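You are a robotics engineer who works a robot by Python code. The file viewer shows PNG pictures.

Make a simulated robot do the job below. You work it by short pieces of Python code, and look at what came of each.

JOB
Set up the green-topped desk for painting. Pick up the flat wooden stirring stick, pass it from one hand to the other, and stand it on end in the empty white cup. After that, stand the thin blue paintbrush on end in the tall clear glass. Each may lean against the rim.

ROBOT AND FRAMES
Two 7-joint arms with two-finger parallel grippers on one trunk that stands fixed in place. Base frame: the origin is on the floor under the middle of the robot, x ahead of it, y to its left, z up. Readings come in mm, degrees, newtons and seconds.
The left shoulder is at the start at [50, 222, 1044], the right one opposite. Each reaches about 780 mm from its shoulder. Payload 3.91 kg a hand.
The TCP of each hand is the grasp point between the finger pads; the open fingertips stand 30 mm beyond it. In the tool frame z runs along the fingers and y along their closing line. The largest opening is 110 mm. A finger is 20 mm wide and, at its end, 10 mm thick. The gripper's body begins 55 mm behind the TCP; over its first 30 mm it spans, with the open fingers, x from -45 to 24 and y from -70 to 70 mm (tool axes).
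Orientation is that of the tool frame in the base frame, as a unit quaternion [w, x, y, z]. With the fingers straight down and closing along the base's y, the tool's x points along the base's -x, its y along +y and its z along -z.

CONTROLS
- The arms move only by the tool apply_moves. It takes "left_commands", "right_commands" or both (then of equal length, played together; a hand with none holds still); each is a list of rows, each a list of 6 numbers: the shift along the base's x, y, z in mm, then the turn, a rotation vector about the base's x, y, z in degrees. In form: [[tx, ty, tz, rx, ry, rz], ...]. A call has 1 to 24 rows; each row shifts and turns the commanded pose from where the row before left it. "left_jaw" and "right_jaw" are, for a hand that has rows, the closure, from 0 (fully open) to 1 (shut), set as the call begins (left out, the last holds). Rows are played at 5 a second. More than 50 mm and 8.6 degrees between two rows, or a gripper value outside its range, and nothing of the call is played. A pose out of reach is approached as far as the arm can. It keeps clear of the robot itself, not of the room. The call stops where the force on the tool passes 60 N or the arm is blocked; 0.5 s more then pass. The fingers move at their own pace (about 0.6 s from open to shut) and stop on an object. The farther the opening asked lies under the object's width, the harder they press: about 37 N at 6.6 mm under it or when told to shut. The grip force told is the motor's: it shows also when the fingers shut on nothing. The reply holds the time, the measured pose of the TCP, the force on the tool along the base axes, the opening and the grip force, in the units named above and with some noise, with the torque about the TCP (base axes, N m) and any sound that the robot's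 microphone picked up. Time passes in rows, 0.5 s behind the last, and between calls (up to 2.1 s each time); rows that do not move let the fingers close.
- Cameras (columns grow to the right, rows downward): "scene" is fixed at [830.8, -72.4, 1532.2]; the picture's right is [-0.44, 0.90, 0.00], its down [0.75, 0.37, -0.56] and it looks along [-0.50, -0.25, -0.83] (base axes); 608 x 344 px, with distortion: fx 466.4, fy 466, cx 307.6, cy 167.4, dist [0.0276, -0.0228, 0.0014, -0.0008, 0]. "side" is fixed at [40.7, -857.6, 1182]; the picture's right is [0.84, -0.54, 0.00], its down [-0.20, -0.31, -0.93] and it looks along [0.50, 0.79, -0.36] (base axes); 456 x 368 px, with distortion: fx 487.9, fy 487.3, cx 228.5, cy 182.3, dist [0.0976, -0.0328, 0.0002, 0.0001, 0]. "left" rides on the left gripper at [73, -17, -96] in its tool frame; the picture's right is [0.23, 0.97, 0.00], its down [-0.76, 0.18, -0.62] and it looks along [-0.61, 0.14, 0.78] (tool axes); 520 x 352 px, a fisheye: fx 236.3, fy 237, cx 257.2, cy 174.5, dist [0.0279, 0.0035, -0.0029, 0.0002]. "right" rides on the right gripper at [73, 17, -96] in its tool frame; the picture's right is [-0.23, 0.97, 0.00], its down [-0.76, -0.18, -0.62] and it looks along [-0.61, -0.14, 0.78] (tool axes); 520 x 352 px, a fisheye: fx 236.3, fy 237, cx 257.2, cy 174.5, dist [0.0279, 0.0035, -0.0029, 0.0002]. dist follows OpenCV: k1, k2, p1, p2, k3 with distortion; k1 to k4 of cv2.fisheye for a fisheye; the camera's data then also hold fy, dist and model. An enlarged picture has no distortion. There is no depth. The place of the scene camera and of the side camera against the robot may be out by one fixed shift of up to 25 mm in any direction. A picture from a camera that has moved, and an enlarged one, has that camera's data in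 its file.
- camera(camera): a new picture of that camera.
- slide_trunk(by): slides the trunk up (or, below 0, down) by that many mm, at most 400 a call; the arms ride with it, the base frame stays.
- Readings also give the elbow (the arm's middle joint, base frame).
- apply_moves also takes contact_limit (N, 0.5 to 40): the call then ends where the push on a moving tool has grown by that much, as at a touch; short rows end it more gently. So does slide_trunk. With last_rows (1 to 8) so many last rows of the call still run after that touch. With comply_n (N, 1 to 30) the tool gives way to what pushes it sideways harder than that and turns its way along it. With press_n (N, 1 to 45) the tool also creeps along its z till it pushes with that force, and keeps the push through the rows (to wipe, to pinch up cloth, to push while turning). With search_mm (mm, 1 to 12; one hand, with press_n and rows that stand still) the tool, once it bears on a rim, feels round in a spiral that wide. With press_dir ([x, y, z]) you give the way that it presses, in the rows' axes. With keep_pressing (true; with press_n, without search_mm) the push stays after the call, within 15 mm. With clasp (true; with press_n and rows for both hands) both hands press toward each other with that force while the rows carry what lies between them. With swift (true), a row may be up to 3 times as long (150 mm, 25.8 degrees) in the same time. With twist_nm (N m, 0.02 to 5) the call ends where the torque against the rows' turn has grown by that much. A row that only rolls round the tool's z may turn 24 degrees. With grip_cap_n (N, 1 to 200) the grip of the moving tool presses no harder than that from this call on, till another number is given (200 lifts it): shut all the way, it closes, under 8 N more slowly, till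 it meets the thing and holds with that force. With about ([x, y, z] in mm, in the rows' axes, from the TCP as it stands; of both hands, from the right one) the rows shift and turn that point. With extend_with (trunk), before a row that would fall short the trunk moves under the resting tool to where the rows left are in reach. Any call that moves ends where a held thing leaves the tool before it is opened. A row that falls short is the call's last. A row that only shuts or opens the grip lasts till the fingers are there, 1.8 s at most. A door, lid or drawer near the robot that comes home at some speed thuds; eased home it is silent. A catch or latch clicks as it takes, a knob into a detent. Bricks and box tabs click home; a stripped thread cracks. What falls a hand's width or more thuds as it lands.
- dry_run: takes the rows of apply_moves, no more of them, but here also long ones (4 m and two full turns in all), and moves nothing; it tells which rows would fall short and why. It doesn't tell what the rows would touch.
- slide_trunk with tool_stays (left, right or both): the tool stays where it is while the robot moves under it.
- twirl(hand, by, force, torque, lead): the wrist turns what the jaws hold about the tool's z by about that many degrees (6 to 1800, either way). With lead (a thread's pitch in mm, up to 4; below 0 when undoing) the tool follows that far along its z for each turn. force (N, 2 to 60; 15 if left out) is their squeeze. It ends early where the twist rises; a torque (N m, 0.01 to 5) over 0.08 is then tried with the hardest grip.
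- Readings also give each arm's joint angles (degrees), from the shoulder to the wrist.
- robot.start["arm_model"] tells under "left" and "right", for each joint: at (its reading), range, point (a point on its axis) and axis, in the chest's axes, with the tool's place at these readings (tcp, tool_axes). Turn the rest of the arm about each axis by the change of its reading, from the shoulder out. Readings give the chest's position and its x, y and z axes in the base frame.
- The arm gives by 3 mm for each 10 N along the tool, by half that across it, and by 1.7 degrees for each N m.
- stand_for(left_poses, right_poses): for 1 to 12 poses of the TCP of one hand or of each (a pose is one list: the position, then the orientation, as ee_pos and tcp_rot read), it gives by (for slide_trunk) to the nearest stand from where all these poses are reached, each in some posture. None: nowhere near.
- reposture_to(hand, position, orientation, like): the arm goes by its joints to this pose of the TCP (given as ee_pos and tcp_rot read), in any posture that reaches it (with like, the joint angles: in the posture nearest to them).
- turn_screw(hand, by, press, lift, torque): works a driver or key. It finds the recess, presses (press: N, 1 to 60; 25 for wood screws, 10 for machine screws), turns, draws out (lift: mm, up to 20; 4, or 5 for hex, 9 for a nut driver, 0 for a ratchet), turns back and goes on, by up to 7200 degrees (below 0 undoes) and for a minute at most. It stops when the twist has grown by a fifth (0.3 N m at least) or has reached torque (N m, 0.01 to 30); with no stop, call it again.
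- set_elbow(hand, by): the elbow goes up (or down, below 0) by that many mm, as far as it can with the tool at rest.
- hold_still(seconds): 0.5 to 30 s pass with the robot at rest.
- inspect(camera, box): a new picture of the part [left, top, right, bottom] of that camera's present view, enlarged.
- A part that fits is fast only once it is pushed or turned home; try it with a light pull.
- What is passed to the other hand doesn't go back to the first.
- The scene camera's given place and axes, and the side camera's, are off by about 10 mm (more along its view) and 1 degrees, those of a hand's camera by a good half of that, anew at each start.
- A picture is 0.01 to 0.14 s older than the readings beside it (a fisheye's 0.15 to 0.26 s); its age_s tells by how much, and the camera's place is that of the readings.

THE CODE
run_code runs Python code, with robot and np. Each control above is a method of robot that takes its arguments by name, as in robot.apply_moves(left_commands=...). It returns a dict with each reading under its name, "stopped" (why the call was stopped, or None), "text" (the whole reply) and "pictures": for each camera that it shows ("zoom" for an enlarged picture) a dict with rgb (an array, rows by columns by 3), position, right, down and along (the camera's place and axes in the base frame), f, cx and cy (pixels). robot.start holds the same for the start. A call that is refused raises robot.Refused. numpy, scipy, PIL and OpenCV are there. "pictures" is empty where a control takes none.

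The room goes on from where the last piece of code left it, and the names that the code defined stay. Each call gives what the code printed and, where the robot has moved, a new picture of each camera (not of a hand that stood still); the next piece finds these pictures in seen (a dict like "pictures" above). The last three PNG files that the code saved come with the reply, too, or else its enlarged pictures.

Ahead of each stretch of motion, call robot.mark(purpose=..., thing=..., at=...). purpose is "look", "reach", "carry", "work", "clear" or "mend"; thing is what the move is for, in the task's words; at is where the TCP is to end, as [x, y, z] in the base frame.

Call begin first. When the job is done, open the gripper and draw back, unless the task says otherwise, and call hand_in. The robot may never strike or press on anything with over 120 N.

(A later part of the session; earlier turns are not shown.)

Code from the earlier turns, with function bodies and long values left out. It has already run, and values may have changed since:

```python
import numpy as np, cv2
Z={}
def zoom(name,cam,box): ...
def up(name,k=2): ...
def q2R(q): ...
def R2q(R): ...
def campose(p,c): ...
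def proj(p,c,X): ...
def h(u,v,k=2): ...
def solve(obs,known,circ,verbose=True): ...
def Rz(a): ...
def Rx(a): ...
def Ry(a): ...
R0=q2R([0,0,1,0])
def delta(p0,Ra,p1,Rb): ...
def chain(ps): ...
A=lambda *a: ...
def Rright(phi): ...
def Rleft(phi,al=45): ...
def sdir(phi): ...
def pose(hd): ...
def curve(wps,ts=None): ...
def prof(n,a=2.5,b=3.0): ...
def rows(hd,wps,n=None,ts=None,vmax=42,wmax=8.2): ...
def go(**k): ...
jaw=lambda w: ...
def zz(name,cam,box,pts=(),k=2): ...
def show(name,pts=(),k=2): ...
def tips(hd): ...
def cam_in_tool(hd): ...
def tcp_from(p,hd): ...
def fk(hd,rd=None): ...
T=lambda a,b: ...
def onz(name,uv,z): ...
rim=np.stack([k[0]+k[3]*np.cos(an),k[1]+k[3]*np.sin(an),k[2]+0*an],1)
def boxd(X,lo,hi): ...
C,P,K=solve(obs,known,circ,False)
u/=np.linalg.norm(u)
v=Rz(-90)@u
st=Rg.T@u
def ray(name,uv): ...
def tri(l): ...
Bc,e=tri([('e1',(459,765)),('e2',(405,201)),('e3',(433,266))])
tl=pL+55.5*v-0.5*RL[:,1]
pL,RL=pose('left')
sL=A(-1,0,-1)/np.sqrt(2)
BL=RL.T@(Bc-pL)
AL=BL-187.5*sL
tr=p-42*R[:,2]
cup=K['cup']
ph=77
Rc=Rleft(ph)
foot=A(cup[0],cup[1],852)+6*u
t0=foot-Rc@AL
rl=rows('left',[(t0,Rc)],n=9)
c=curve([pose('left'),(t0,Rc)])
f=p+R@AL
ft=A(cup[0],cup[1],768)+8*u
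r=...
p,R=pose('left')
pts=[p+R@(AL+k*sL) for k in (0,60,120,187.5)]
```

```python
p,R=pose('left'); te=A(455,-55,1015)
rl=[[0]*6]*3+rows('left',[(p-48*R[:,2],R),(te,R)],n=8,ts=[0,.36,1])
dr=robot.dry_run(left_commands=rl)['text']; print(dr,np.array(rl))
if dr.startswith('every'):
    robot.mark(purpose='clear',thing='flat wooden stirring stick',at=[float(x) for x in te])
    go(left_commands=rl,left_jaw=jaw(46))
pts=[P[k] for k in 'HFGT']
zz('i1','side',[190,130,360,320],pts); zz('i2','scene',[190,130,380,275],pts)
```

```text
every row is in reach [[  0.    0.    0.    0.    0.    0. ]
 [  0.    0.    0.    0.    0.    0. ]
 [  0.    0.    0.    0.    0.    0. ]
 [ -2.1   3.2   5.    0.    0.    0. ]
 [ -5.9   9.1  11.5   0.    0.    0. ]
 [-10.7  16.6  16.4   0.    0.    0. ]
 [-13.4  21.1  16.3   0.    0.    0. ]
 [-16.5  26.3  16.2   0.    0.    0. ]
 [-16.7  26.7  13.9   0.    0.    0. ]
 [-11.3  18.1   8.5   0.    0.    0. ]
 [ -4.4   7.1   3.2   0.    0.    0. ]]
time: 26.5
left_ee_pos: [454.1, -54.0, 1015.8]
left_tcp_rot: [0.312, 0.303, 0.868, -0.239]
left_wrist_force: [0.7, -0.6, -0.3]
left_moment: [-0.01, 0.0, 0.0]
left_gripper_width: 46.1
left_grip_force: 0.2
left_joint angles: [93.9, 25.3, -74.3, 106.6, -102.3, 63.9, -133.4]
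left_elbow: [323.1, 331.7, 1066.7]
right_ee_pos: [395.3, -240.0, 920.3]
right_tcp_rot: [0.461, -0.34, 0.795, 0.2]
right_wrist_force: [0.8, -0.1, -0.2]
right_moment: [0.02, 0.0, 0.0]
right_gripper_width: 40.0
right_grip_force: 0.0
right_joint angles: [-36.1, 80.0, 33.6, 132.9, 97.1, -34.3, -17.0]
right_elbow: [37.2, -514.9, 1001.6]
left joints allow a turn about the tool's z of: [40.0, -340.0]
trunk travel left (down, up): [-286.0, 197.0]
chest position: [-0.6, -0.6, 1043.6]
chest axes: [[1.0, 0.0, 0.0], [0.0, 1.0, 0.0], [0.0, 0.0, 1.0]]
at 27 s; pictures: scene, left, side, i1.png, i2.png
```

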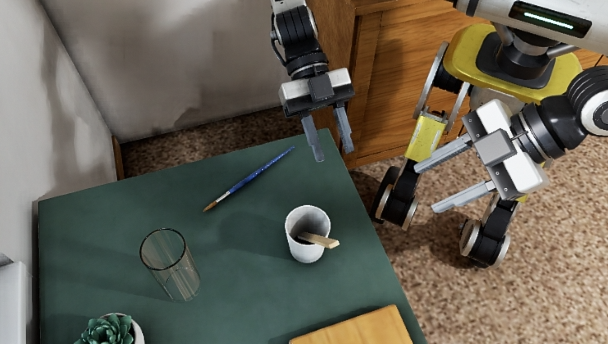

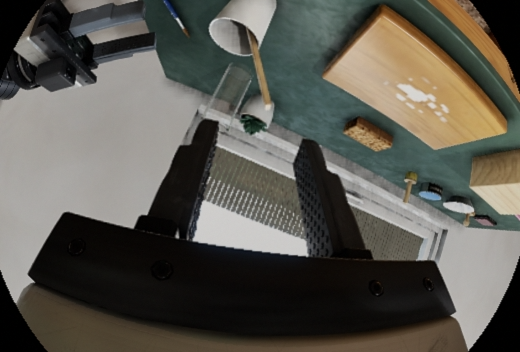

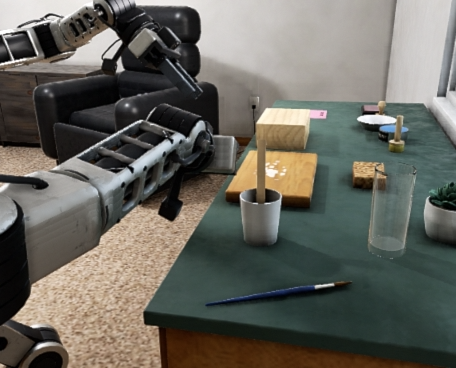

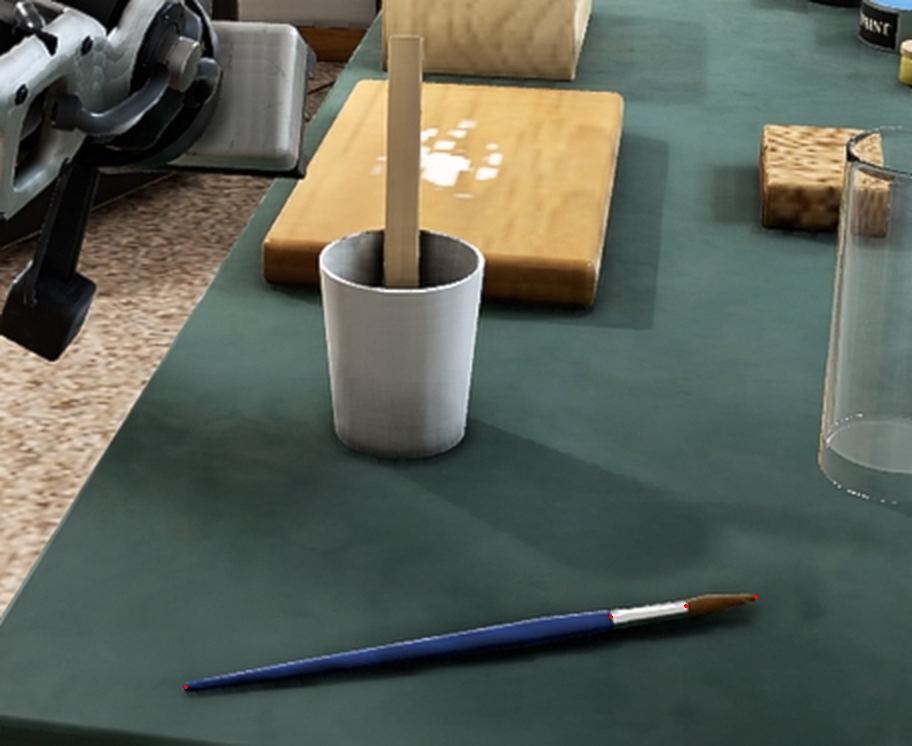

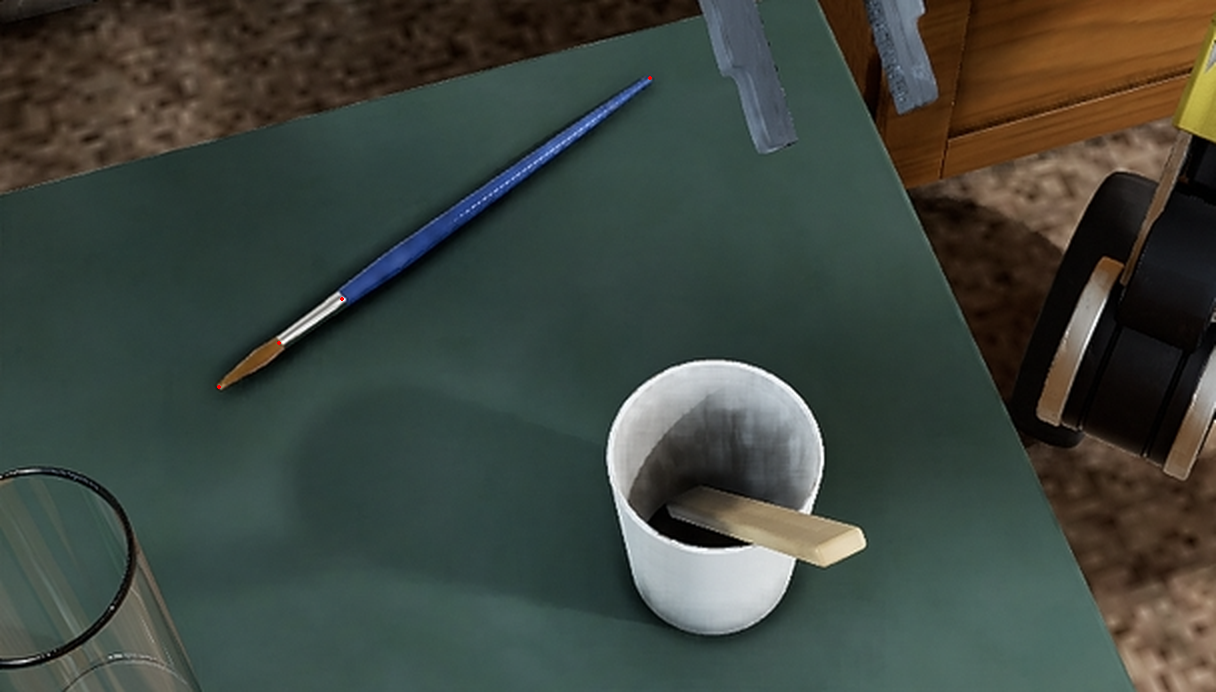

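```python
Bn,e=tri([('i1',(406,38)),('i2',(841,548))]); print(Bn,e)
for z in (753,756,759):
    f=onz('i2',h(683,495),z); d=Bn-f; print(z,f,np.linalg.norm(d),np.degrees(np.arccos(d[2]/np.linalg.norm(d))),np.linalg.norm(f[:2]-cup[:2]))
db=P['T']-P['H']; Lb=np.linalg.norm(db); db/=Lb; yb=np.degrees(np.arctan2(db[1],db[0])); print(Lb,yb,np.linalg.norm(P['F']-P['H']))
nb=np.cross([0,0,1],db)
zz('j1','scene',[195,160,295,217],[P['H']+k*db+sg*8*nb for k in range(100,201,10) for sg in(1,-1)])
zz('j2','left',[190,0,310,140])
gl=K['gl']; circle=lambda r,z:[A(gl[0]+r*np.cos(a),gl[1]+r*np.sin(a),z) for a in np.linspace(0,6.283,24)]
zz('j3','side',[330,150,456,265],circle(32,gl[2])+circle(29,765)+circle(32,750))
```

```text
[ 556.5 -158.6  913.4] [0.3 0.3]
753 [ 492.5 -242.4  753. ] 191.96312188072866 33.320051333168955 26.253283726981838
756 [ 493.8 -241.8  756. ] 188.7408596779004 33.48956473268723 24.94312972765613
759 [ 495.1 -241.1  759. ] 185.52259824475195 33.66602752236372 23.650262843048687
224.64570691549 -20.306603060296858 165.30020097207884
at 27 s; pictures: j1.png, j2.png, j3.png
```

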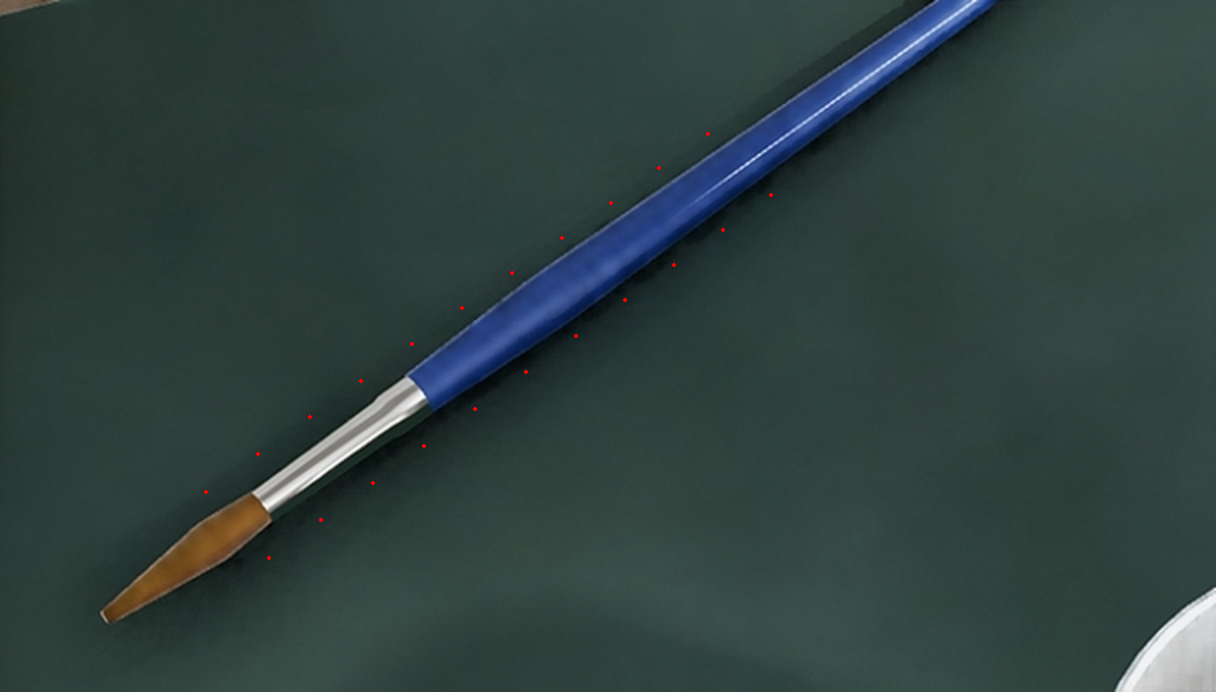

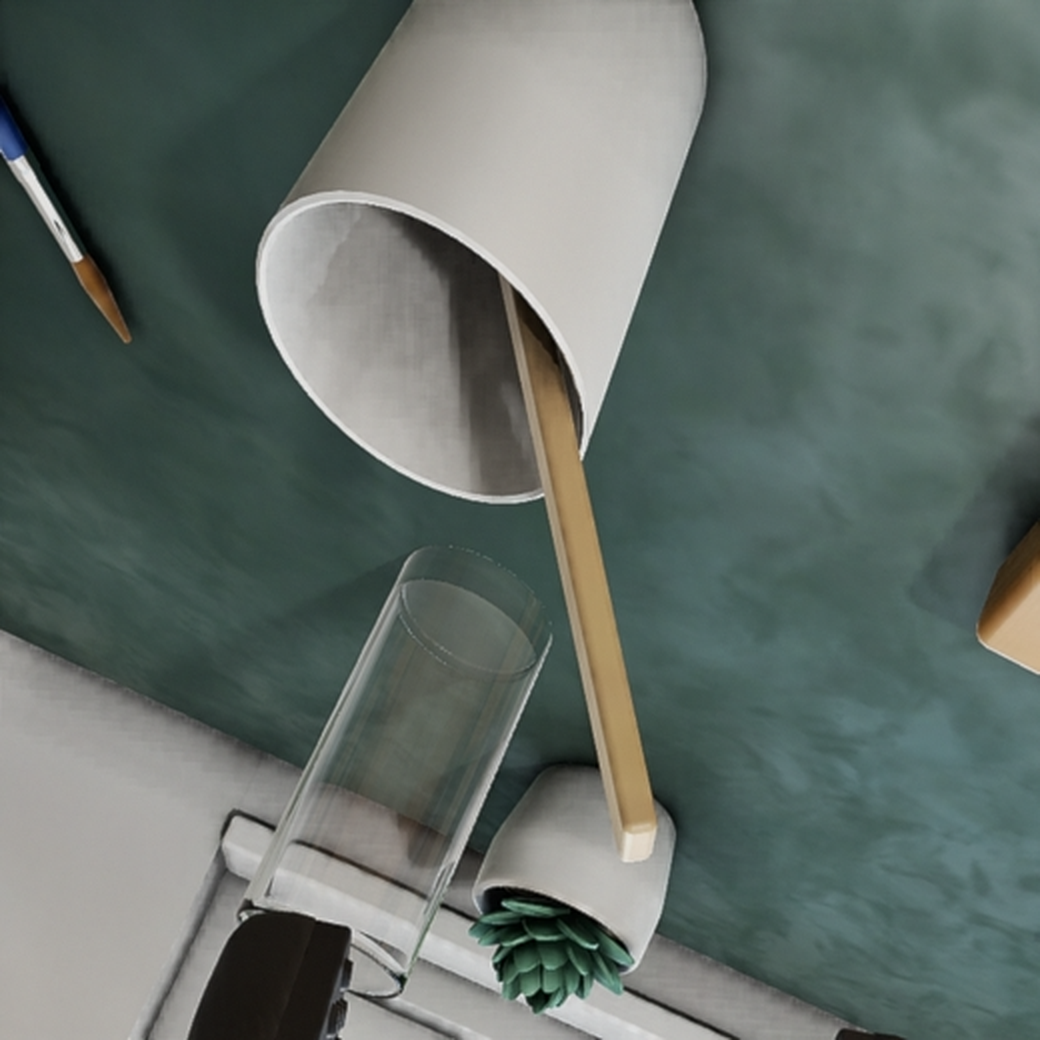

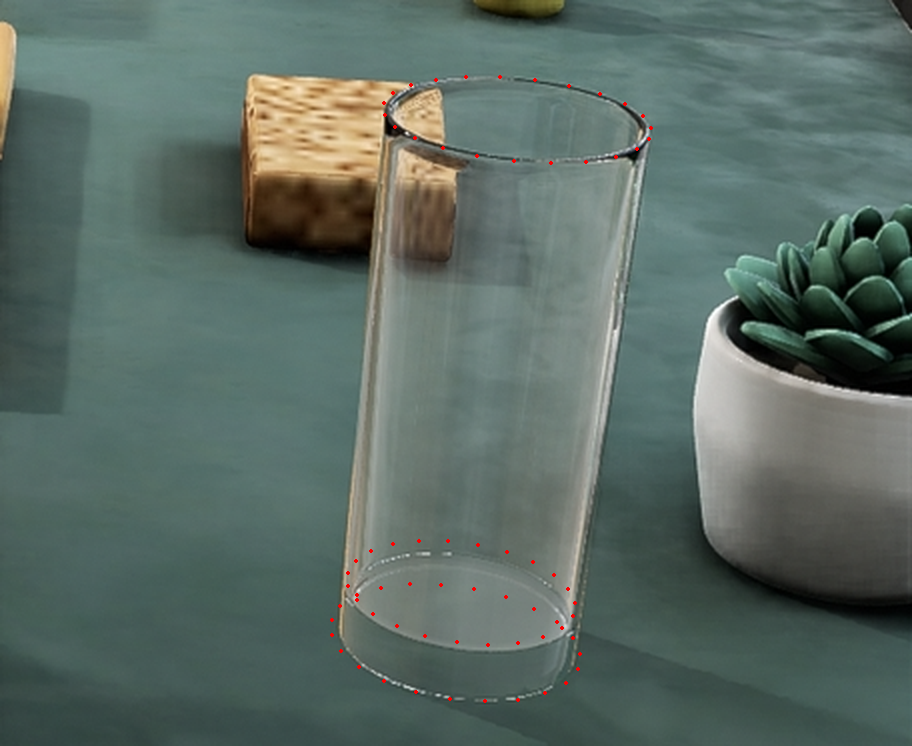

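```python
gb=P['H']+162*db; Rb=Rz(yb)@R0; tb=A(gb[0],gb[1],780.8)
rr=rows('right',[(tb+A(-8,14,62),Rz(yb+9)@Ry(-8)@R0),(tb+A(0,0,18),Rb)],ts=[0,.8,1]); print(len(rr),tb)
yg=-12; Rgl=Rz(yg)@Ry(-73)@R0; dg=Rz(yg)@A(1,0,0)
Ht=Rb.T@(P['H']-tb); print(Ht)
g0=A(gl[0],gl[1],918)-8*dg-Rgl@Ht; g1=A(gl[0],gl[1],763)-19*dg-Rgl@Ht; print(g0,g1)
er=chain([(tb+A(0,0,18),Rb),(tb,Rb),(tb+A(0,0,50),Rb),(A(590,-392,1050),Rz(-14)@Ry(-55)@R0),(g0,Rgl),(g1,Rgl),(g1-70*Rgl[:,2],Rgl)])
dr=robot.dry_run(right_commands=rr+er)['text']; print(dr)
if dr.startswith('every'):
    robot.mark(purpose='reach',thing='thin blue paintbrush',at=[float(x) for x in tb])
    go(right_commands=rr,right_jaw=jaw(32))
    pts=tips('right')+[P[k] for k in 'HFGT']+[P['H']+k*db for k in (100,130)]
    zz('k1','right',[180,50,330,220],pts); zz('k2','side',[270,235,370,315],pts); zz('k3','scene',[170,150,290,220],pts)
    print(tcp_from(Z['k1'],'right')[0],fk('right')[0])
```

```text
17 [ 474.9 -400.5  780.8]
[162.   -0.   30.2]
[ 675.  -377.  1081.7] [ 664.2 -374.8  926.7]
every row is in reach
time: 30.4
left_ee_pos: [456.1, -55.5, 1016.0]
left_tcp_rot: [0.311, 0.303, 0.869, -0.239]
left_wrist_force: [-0.2, 0.2, -0.5]
left_moment: [0.02, 0.0, 0.0]
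left_gripper_width: 46.1
left_grip_force: 0.0
left_joint angles: [93.9, 25.2, -74.4, 106.5, -102.2, 63.9, -133.5]
left_elbow: [323.1, 331.7, 1066.7]
right_ee_pos: [474.3, -400.5, 797.8]
right_tcp_rot: [-0.001, 0.176, 0.984, -0.003]
right_wrist_force: [-0.9, 0.2, -0.3]
right_moment: [0.02, -0.04, 0.03]
right_gripper_width: 31.0
right_grip_force: 0.0
right_joint angles: [-59.3, 129.0, 29.7, 83.6, 116.0, -59.3, 35.6]
right_elbow: [227.4, -448.4, 1126.7]
right joints allow a turn about the tool's z of: [150.0, -210.0]
trunk travel left (down, up): [-286.0, 197.0]
chest position: [-0.6, -0.6, 1043.6]
chest axes: [[1.0, 0.0, 0.0], [0.0, 1.0, 0.0], [0.0, 0.0, 1.0]]
[ 475.6 -398.4  798.7] [ 474.2 -400.5  798.7]
at 30 s; pictures: scene, right, side, k1.png, k2.png, k3.png
```

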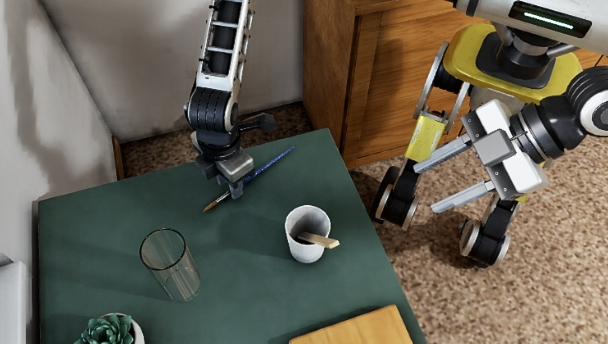

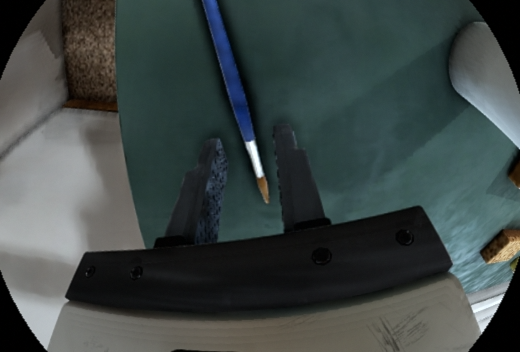

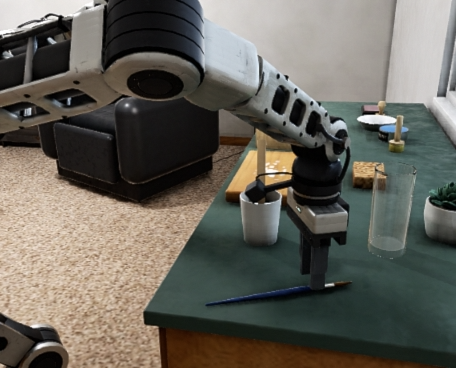

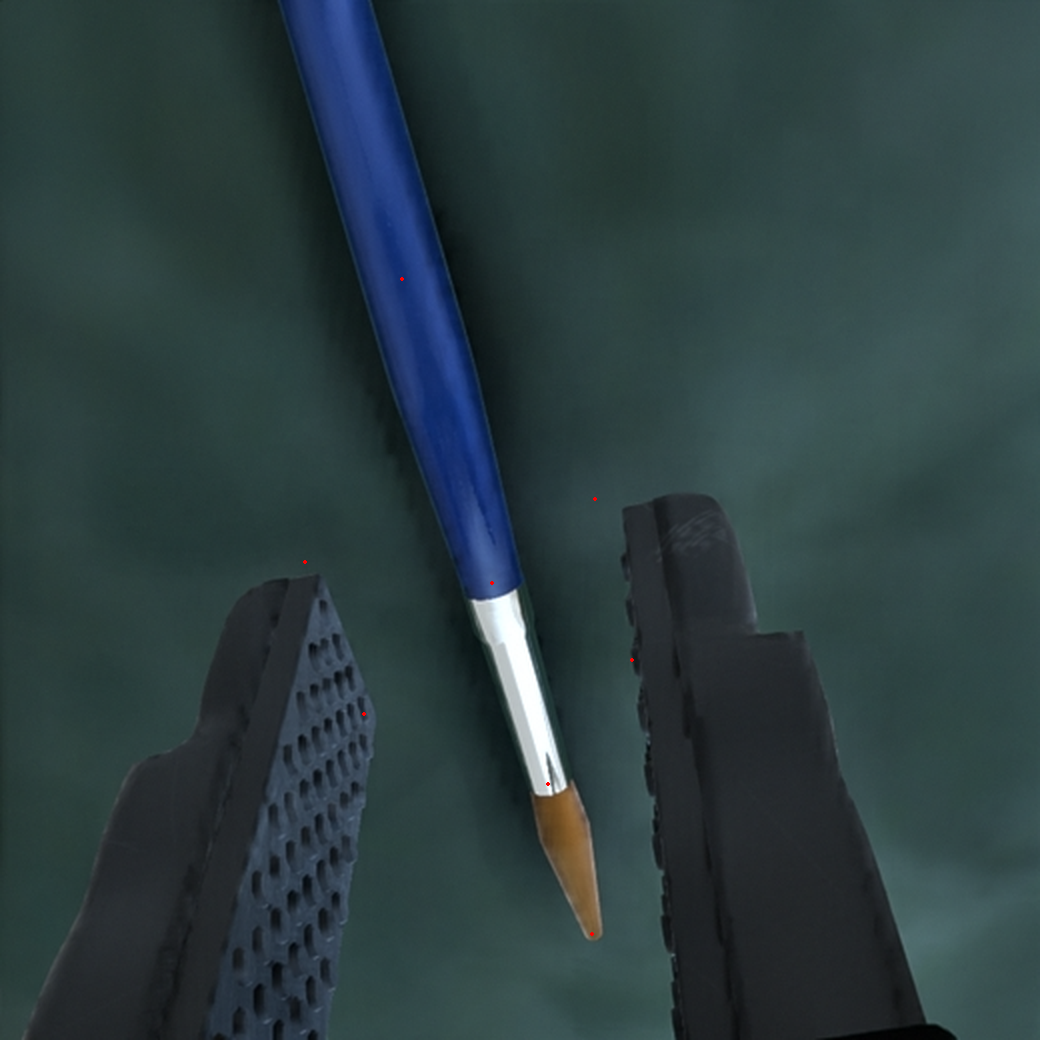

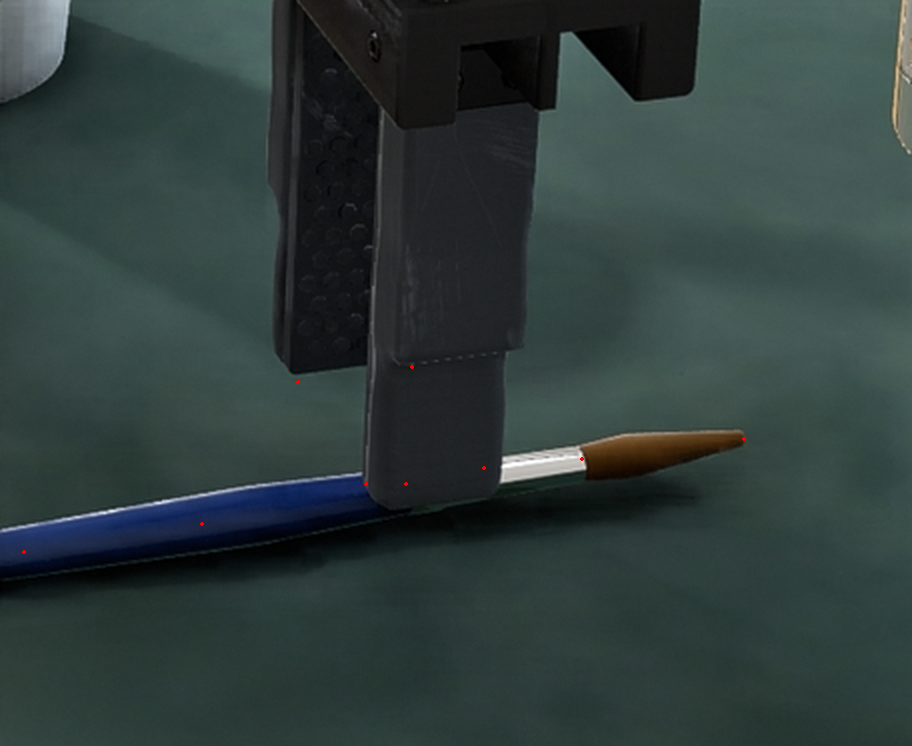

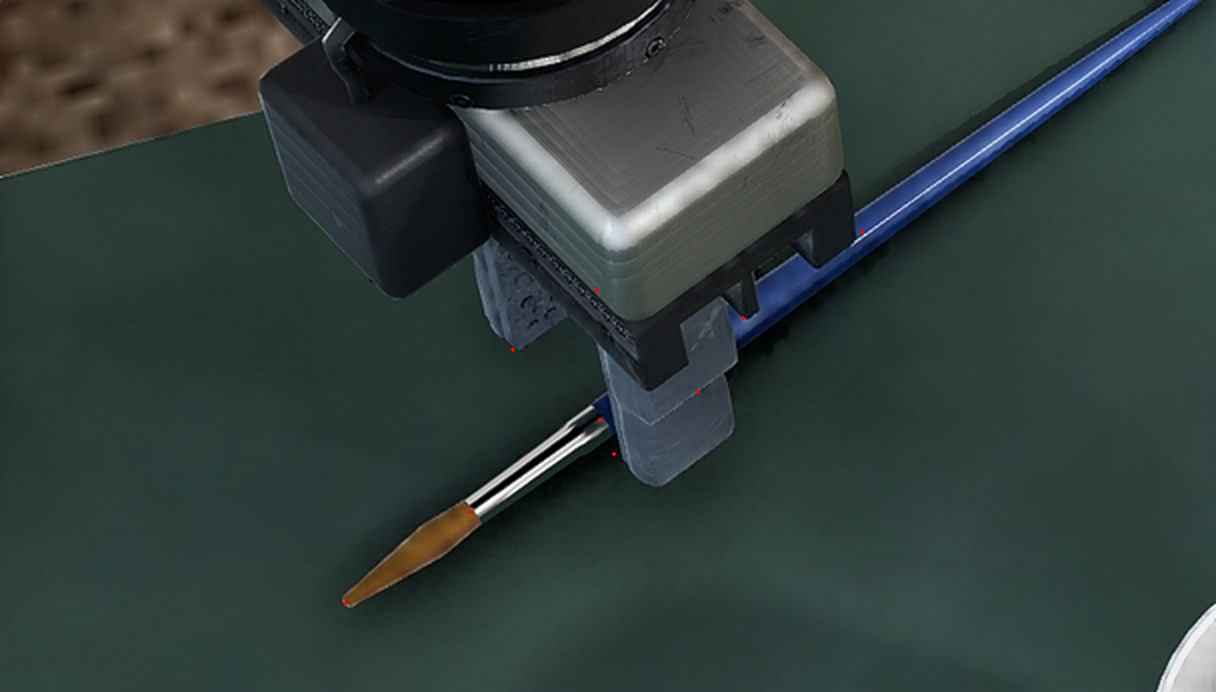

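```python
d=-1.5*nb+A(0,0,-17.6)
r=go(right_commands=[list(d*k)+[0,0,0] for k in (.27,.27,.27,.19)],contact_limit=3)
print(r['stopped'])
zz('l1','right',[180,50,330,220],[P['H']+140*db])
x,y=proj(Z['l1'],C['right'],P['H']+140*db)[0].astype(int); px=Z['l1']['rgb'][y-3:y+4,x-3:x+4].mean((0,1)); print(px)
if px[2]>px[1]+20 and abs(r['right_wrist_force'][2])<5:
    r=go(right_commands=[[0]*6],right_jaw=1.0,grip_cap_n=25)
zz('l2','right',[180,50,330,220],[P[k] for k in 'FGT']); zz('l3','side',[195,225,365,325],[P[k] for k in 'HFGT'])
```

```text
time: 31.7
left_ee_pos: [456.1, -55.5, 1016.1]
left_tcp_rot: [0.311, 0.303, 0.869, -0.239]
left_wrist_force: [-0.6, 0.3, -0.6]
left_moment: [0.03, -0.02, 0.03]
left_gripper_width: 46.1
left_grip_force: 0.1
left_joint angles: [93.9, 25.2, -74.4, 106.5, -102.2, 63.9, -133.5]
left_elbow: [323.1, 331.7, 1066.7]
right_ee_pos: [474.5, -402.1, 780.8]
right_tcp_rot: [0.0, 0.176, 0.984, -0.003]
right_wrist_force: [-0.6, 0.3, -0.1]
right_moment: [0.0, -0.01, -0.01]
right_gripper_width: 31.0
right_grip_force: 0.1
right_joint angles: [-62.1, 129.2, 29.8, 82.6, 115.7, -57.1, 35.1]
right_elbow: [232.4, -444.8, 1121.4]
right joints allow a turn about the tool's z of: [150.0, -210.0]
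trunk travel left (down, up): [-286.0, 197.0]
chest position: [-0.6, -0.6, 1043.6]
chest axes: [[1.0, 0.0, 0.0], [0.0, 1.0, 0.0], [0.0, 0.0, 1.0]]
None
[ 18.7  45.4 109.1]
time: 32.8
left_ee_pos: [456.2, -55.5, 1016.1]
left_tcp_rot: [0.311, 0.303, 0.869, -0.239]
left_wrist_force: [-0.5, -0.8, -0.5]
left_mean force: [-0.22, 0.09, 0.13]
left_moment: [-0.02, 0.0, 0.03]
left_gripper_width: 46.1
left_grip_force: 0.0
left_joint angles: [93.9, 25.2, -74.4, 106.5, -102.2, 63.9, -133.5]
left_elbow: [323.1, 331.7, 1066.7]
right_ee_pos: [474.6, -402.0, 781.0]
right_tcp_rot: [-0.001, 0.176, 0.984, -0.001]
right_wrist_force: [0.7, 0.1, 0.1]
right_mean force: [0.02, 0.08, 0.06]
right_moment: [-0.01, 0.02, -0.01]
right_gripper_width: 7.3
right_grip_force: 29.5
right_joint angles: [-62.3, 129.1, 30.0, 82.3, 116.2, -57.3, 34.7]
right_elbow: [230.9, -445.5, 1117.9]
right joints allow a turn about the tool's z of: [150.0, -210.0]
trunk travel left (down, up): [-286.0, 197.0]
chest position: [-0.6, -0.6, 1043.6]
chest axes: [[1.0, 0.0, 0.0], [0.0, 1.0, 0.0], [0.0, 0.0, 1.0]]
at 33 s; pictures: scene, right, side, l1.png, l2.png, l3.png
```

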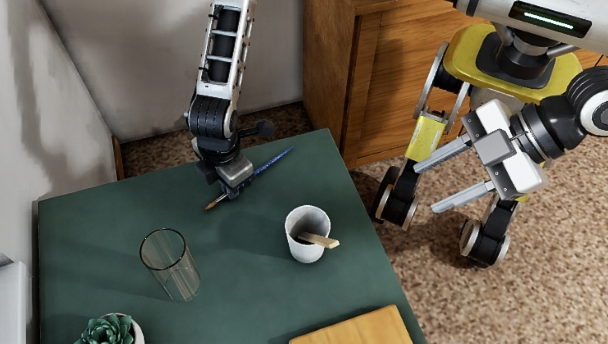

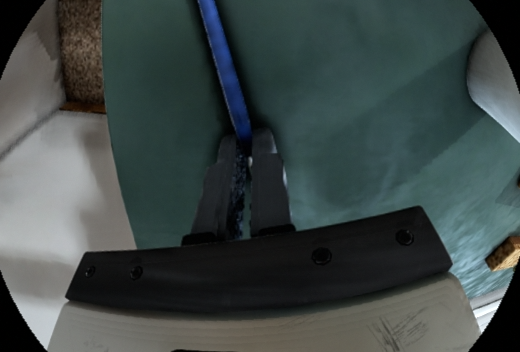

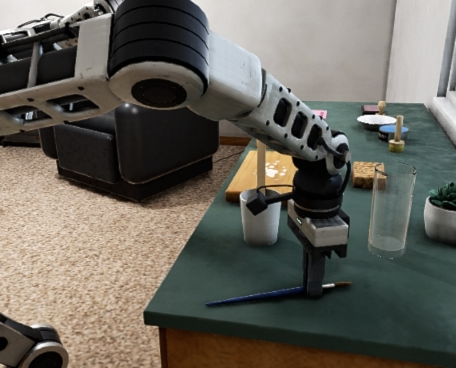

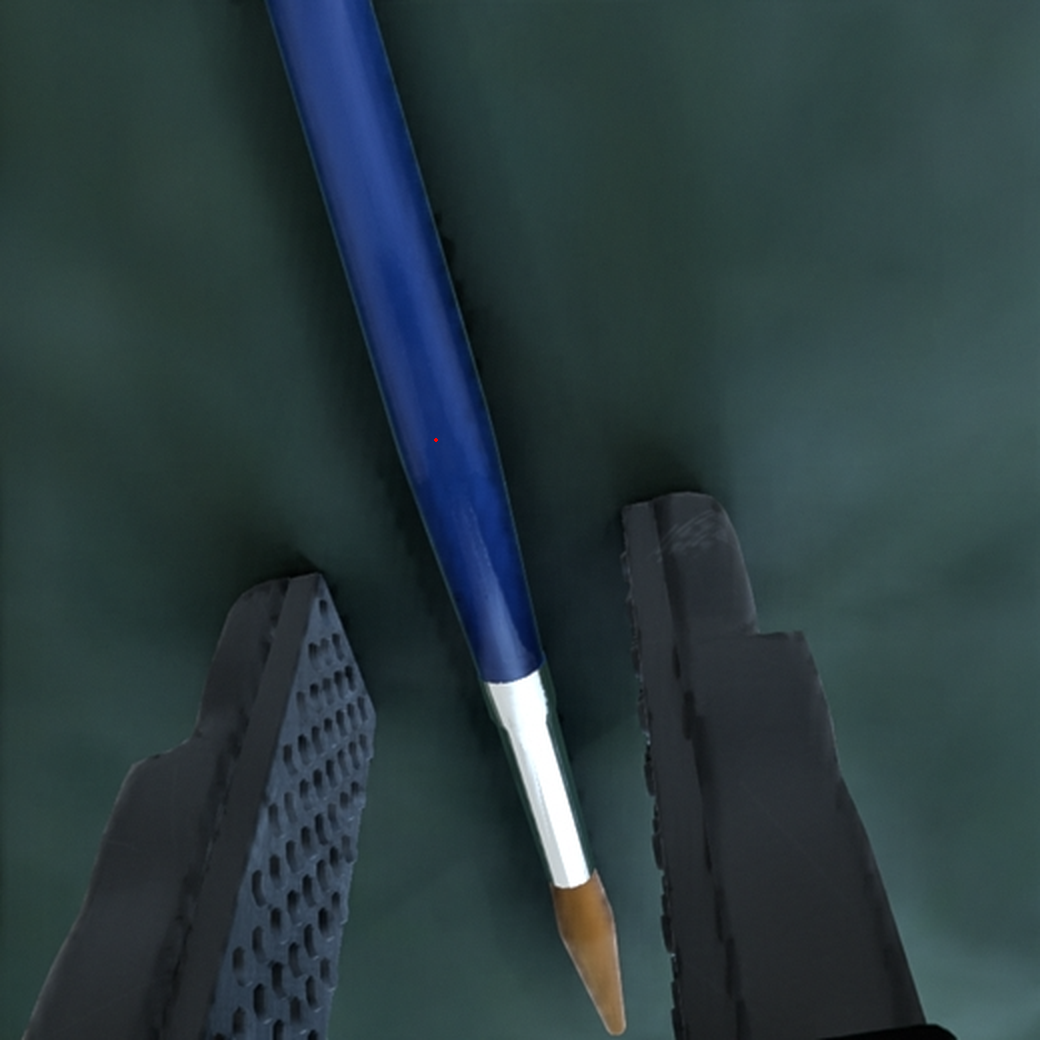

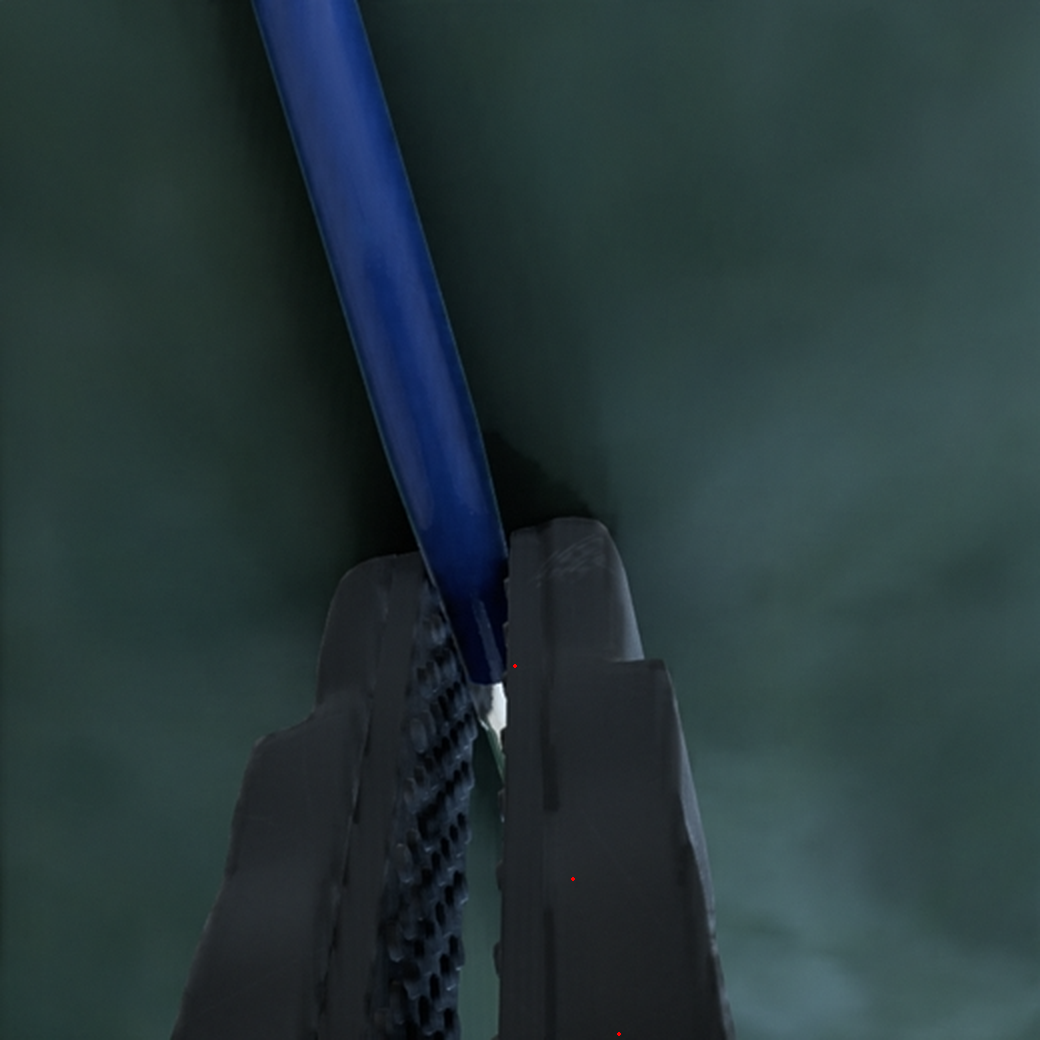

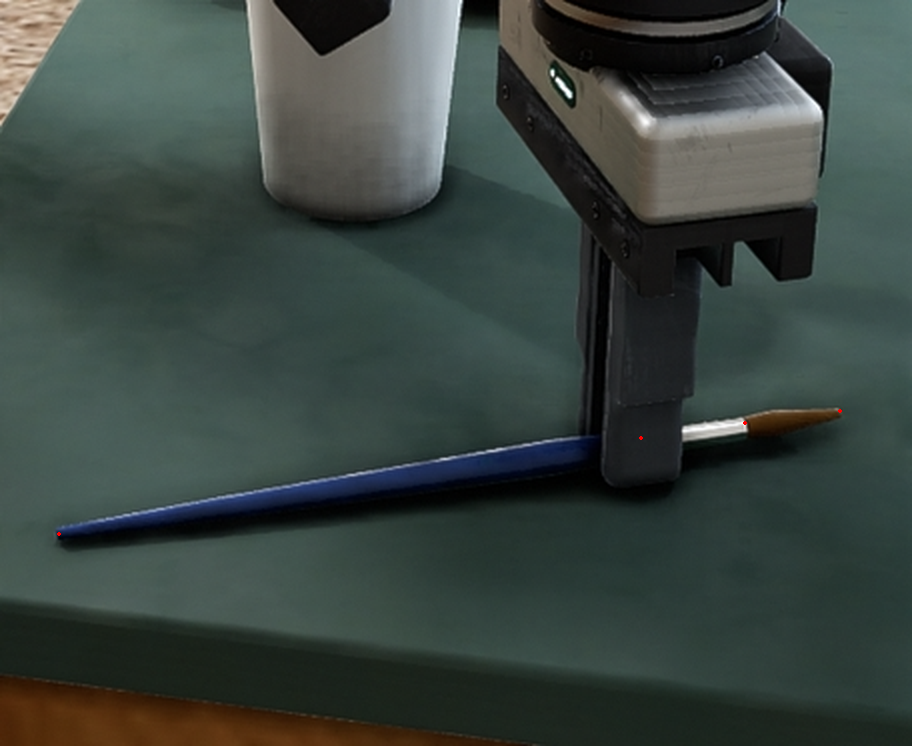

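```python
pb,Rb=pose('right'); Ht=Rb.T@(P['H']-pb); Tt=Rb.T@(P['T']-pb); Ht[1]=0; Tt[1]=0; print(Ht,Tt)
g0=A(gl[0],gl[1],920)-10*dg-Rgl@Ht; g1=A(gl[0],gl[1],763)-19*dg-Rgl@Ht
wp=[(pb+A(2,0,50),Rz(yb)@Ry(-4)@R0),(A(580,-393,1045),Rz(-15)@Ry(-48)@R0),(g0,Rgl)]; ts=[0,.13,.68,1]
c=curve([pose('right')]+wp,ts); mind=1e9
for t in np.linspace(0,1,101):
    p,R=c(t); S=np.array([p+R@(Ht+(Tt-Ht)*k) for k in np.linspace(0,1,30)])
    dd=np.hypot(np.maximum(0,np.linalg.norm(S[:,:2]-gl[:2],axis=1)-32),np.maximum(0,S[:,2]-gl[2])).min(); mind=min(mind,dd)
    if round(t*100)%10==0: print(round(t,1),S[0],round(dd))
rr=rows('right',wp,ts=ts,vmax=40); print(len(rr),mind)
dr=robot.dry_run(right_commands=rr+chain([(g0,Rgl),(g1,Rgl),(g1-70*Rgl[:,2],Rgl)]))['text']; print(dr)
if dr.startswith('every') and mind>15:
    robot.mark(purpose='carry',thing='thin blue paintbrush',at=[float(x) for x in g1])
    go(right_commands=rr)
    p,R=pose('right'); pts=[p+R@(Ht+(Tt-Ht)*k) for k in (0,.25,.5,1)]+circle(32,gl[2])
    zz('m1','left',[170,40,300,200],pts); zz('m2','side',[300,20,456,200],pts); zz('m3','scene',[40,190,220,310],pts)
```

```text
[162.1   0.   30.7] [-62.5   0.   25.6]
0.0 [ 322.5 -345.9  750.6] 108
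0.1 [ 325.5 -346.4  780.8] 106
0.2 [ 333.6 -347.8  808. ] 100
0.3 [ 353.  -351.   834.3] 86
0.4 [ 382.7 -355.8  858.6] 85
0.5 [ 420.6 -361.5  879.8] 109
0.6 [ 463.  -367.2  896.2] 116
0.7 [ 505.7 -371.5  905.2] 104
0.8 [ 551.4 -373.6  911.9] 77
0.9 [ 601.7 -373.8  917.6] 36
1.0 [ 655.  -372.8  920. ] 21
15 20.875892438720598
every row is in reach
time: 36.2
left_ee_pos: [456.2, -55.4, 1016.1]
left_tcp_rot: [0.311, 0.303, 0.869, -0.239]
left_wrist_force: [0.4, -0.5, 0.3]
left_moment: [0.01, 0.0, 0.01]
left_gripper_width: 46.1
left_grip_force: 0.2
left_joint angles: [93.9, 25.2, -74.4, 106.5, -102.2, 63.9, -133.5]
left_elbow: [323.1, 331.7, 1066.7]
right_ee_pos: [672.8, -376.1, 1087.3]
right_tcp_rot: [0.59, 0.083, 0.801, -0.06]
right_wrist_force: [-0.1, 0.1, -0.6]
right_moment: [0.01, 0.0, -0.01]
right_gripper_width: 7.3
right_grip_force: 28.4
right_joint angles: [-45.3, 136.8, 36.3, 81.3, 47.9, -30.5, 84.4]
right_elbow: [222.0, -416.1, 1193.7]
right joints allow a turn about the tool's z of: [100.0, -270.0]
trunk travel left (down, up): [-286.0, 197.0]
chest position: [-0.6, -0.6, 1043.6]
chest axes: [[1.0, 0.0, 0.0], [0.0, 1.0, -0.0001], [0.0, 0.0001, 1.0]]
at 36 s; pictures: scene, right, side, m1.png, m2.png, m3.png
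```

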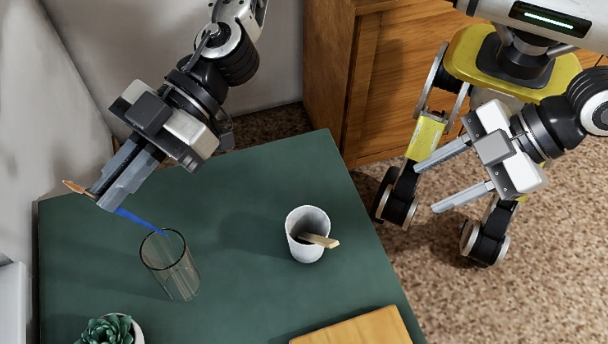

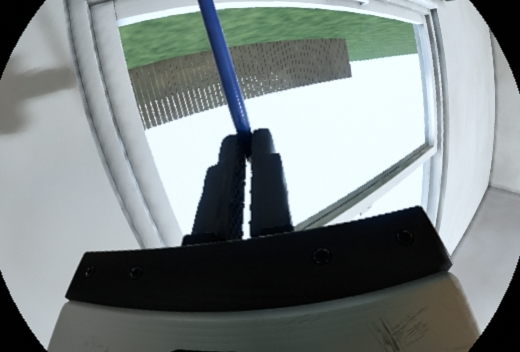

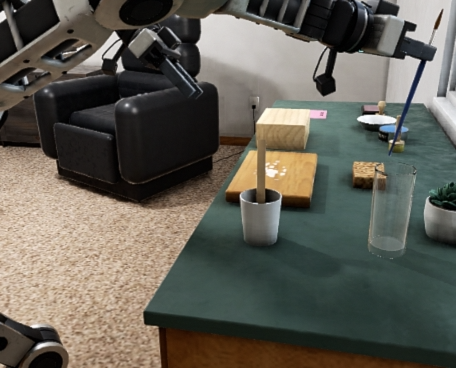

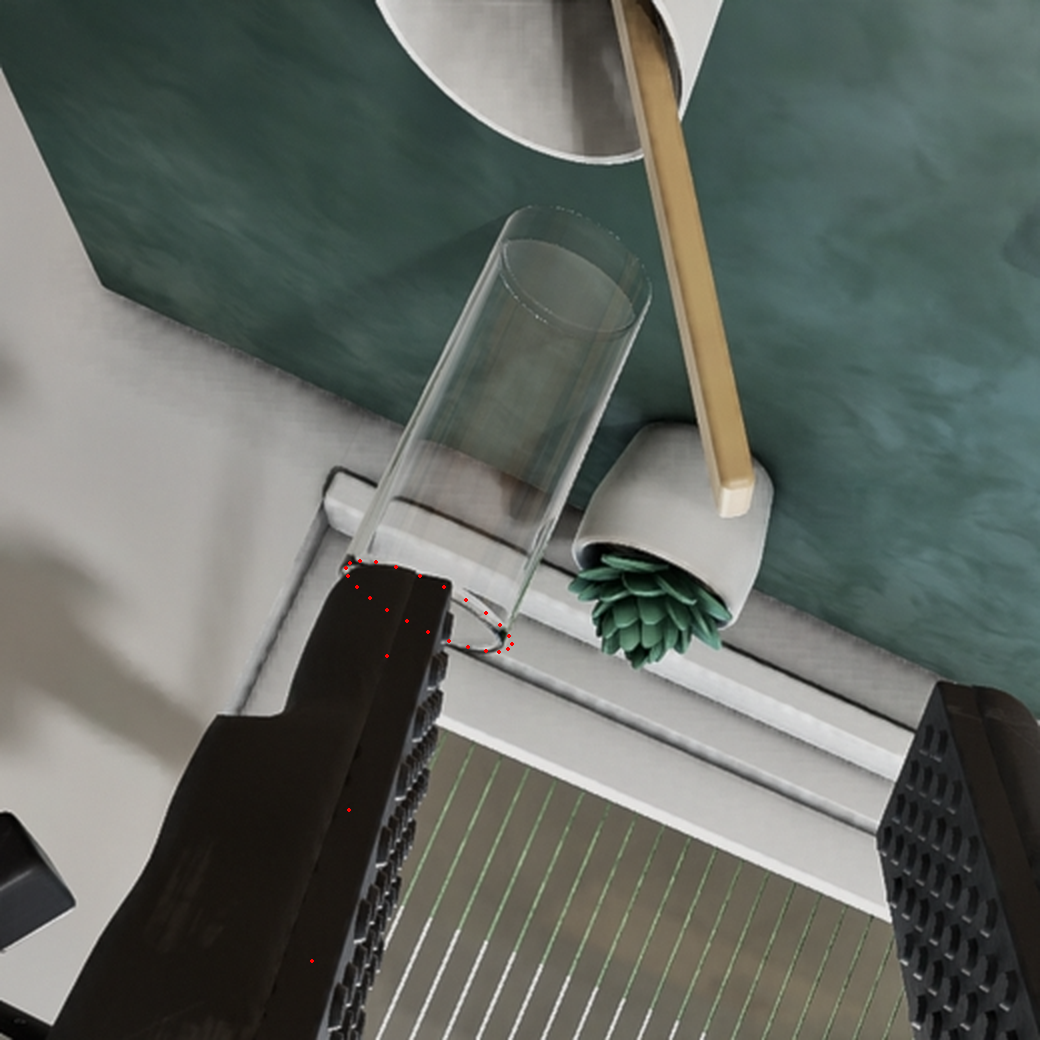

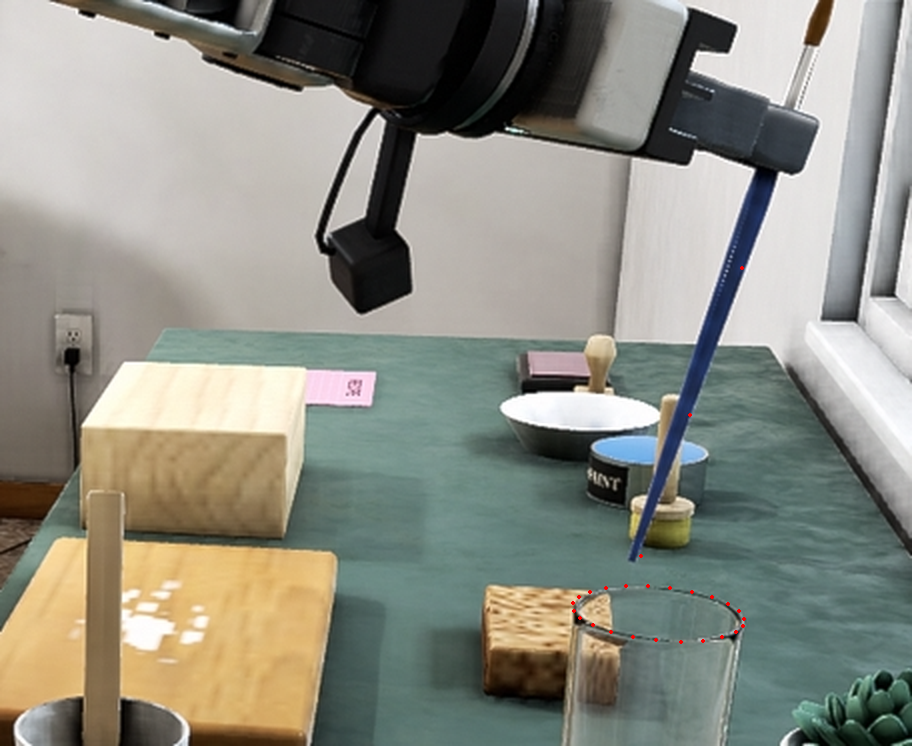

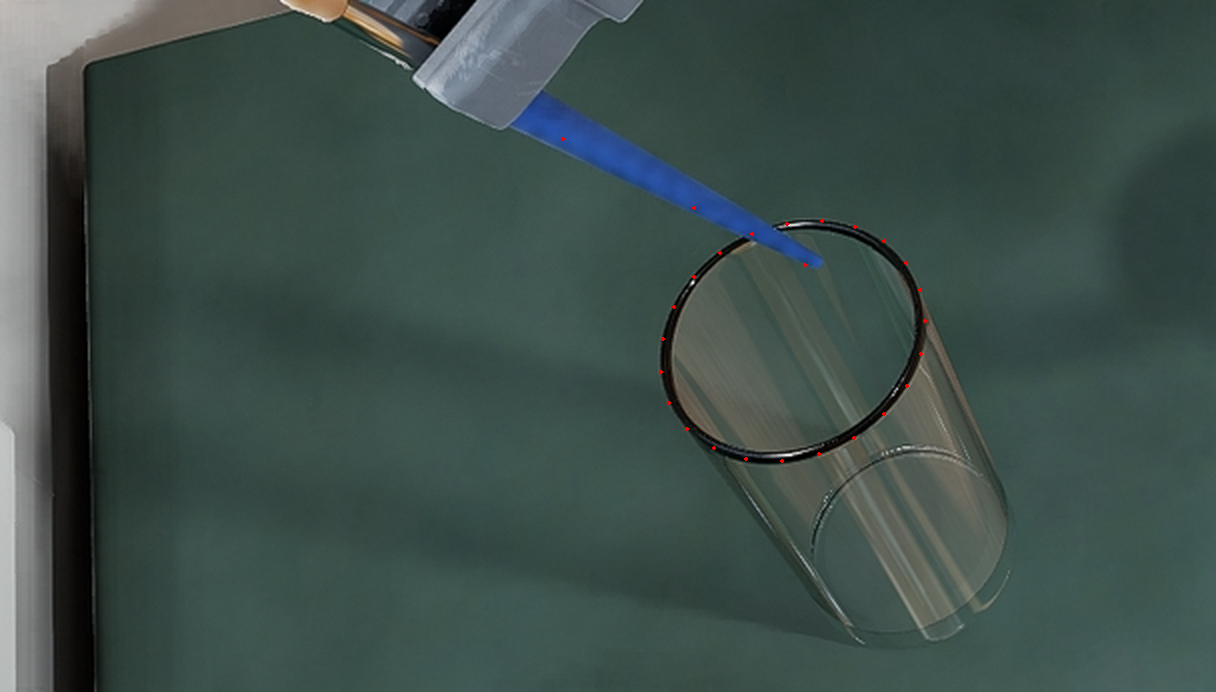

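```python
Hn,e=tri([('m2',(633,561)),('m3',(821,264))]); p,R=pose('right'); print(Hn,e,p+R@Ht)
Hn_t=R.T@(Hn-p)
tg=A(gl[0],gl[1],778)-20*dg-R@Hn_t; print(tg)
r=go(right_commands=rows('right',[(tg,R)],n=8))
p,R=pose('right')
zz('n1','side',[330,125,456,265],[p+R@Hn_t])
if r['stopped'] is None and np.linalg.norm(r['right_wrist_force'])<2.5 and r['right_gripper_width']>4:
    r=go(right_commands=[[0,0,-2.6,0,0,0]]*7,contact_limit=1.2)
p,R=pose('right'); print(r['stopped'],p+R@Hn_t)
zz('n2','side',[330,125,456,265],[p+R@Hn_t]); zz('n3','scene',[90,200,240,310],[p+R@Hn_t])
```

```text
[ 652.  -370.1  921.1] [0.4 0.4] [ 654.4 -372.   923.4]
[ 666.  -376.7  944.2]
time: 38.3
left_ee_pos: [456.2, -55.4, 1016.0]
left_tcp_rot: [0.312, 0.303, 0.868, -0.239]
left_wrist_force: [0.4, -0.9, -0.4]
left_moment: [-0.01, 0.01, 0.03]
left_gripper_width: 46.1
left_grip_force: 0.0
left_joint angles: [94.0, 25.2, -74.3, 106.4, -102.1, 64.0, -133.5]
left_elbow: [327.1, 333.6, 1063.9]
right_ee_pos: [666.9, -376.4, 940.5]
right_tcp_rot: [0.59, 0.084, 0.801, -0.061]
right_wrist_force: [0.2, 0.4, -1.1]
right_moment: [0.02, 0.01, 0.01]
right_gripper_width: 7.3
right_grip_force: 28.5
right_joint angles: [-63.0, 133.3, 38.2, 85.7, 13.1, -35.2, 114.7]
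right_elbow: [246.7, -429.8, 1126.1]
right joints allow a turn about the tool's z of: [60.0, -310.0]
trunk travel left (down, up): [-286.0, 197.0]
chest position: [-0.5, -0.2, 1042.9]
chest axes: [[1.0, 0.0, -0.0001], [0.0, 1.0, 0.0], [0.0001, 0.0, 1.0]]
time: 40.2
left_ee_pos: [456.1, -55.5, 1016.1]
left_tcp_rot: [0.312, 0.303, 0.868, -0.239]
left_wrist_force: [0.0, -0.3, 1.2]
left_moment: [0.01, 0.0, -0.01]
left_gripper_width: 46.1
left_grip_force: 0.1
left_joint angles: [93.9, 25.2, -74.3, 106.4, -102.1, 64.0, -133.5]
left_elbow: [326.4, 329.9, 1066.8]
right_ee_pos: [665.5, -379.8, 928.7]
right_tcp_rot: [0.59, 0.083, 0.801, -0.06]
right_wrist_force: [-0.2, -0.2, -0.8]
right_moment: [-0.02, 0.01, 0.0]
right_gripper_width: 7.3
right_grip_force: 28.8
right_joint angles: [-65.3, 132.8, 39.2, 85.4, 10.6, -35.7, 116.2]
right_elbow: [249.3, -431.8, 1117.8]
right joints allow a turn about the tool's z of: [50.0, -310.0]
trunk travel left (down, up): [-285.0, 198.0]
chest position: [-0.6, -0.2, 1043.0]
chest axes: [[1.0, 0.0, 0.0], [0.0, 1.0, 0.0], [0.0, 0.0, 1.0]]
stopped in row 7 (right hand): the force on the tool changed by as much as was asked; the commanded pose now lies on the row's line, as far along as the tool got
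stopped in row 7 (right hand): the force on the tool changed by as much as was asked; the commanded pose now lies on the row's line, as far along as the tool got [ 644.7 -373.8  762.5]
at 40 s; pictures: scene, right, side, n1.png, n2.png, n3.png
```

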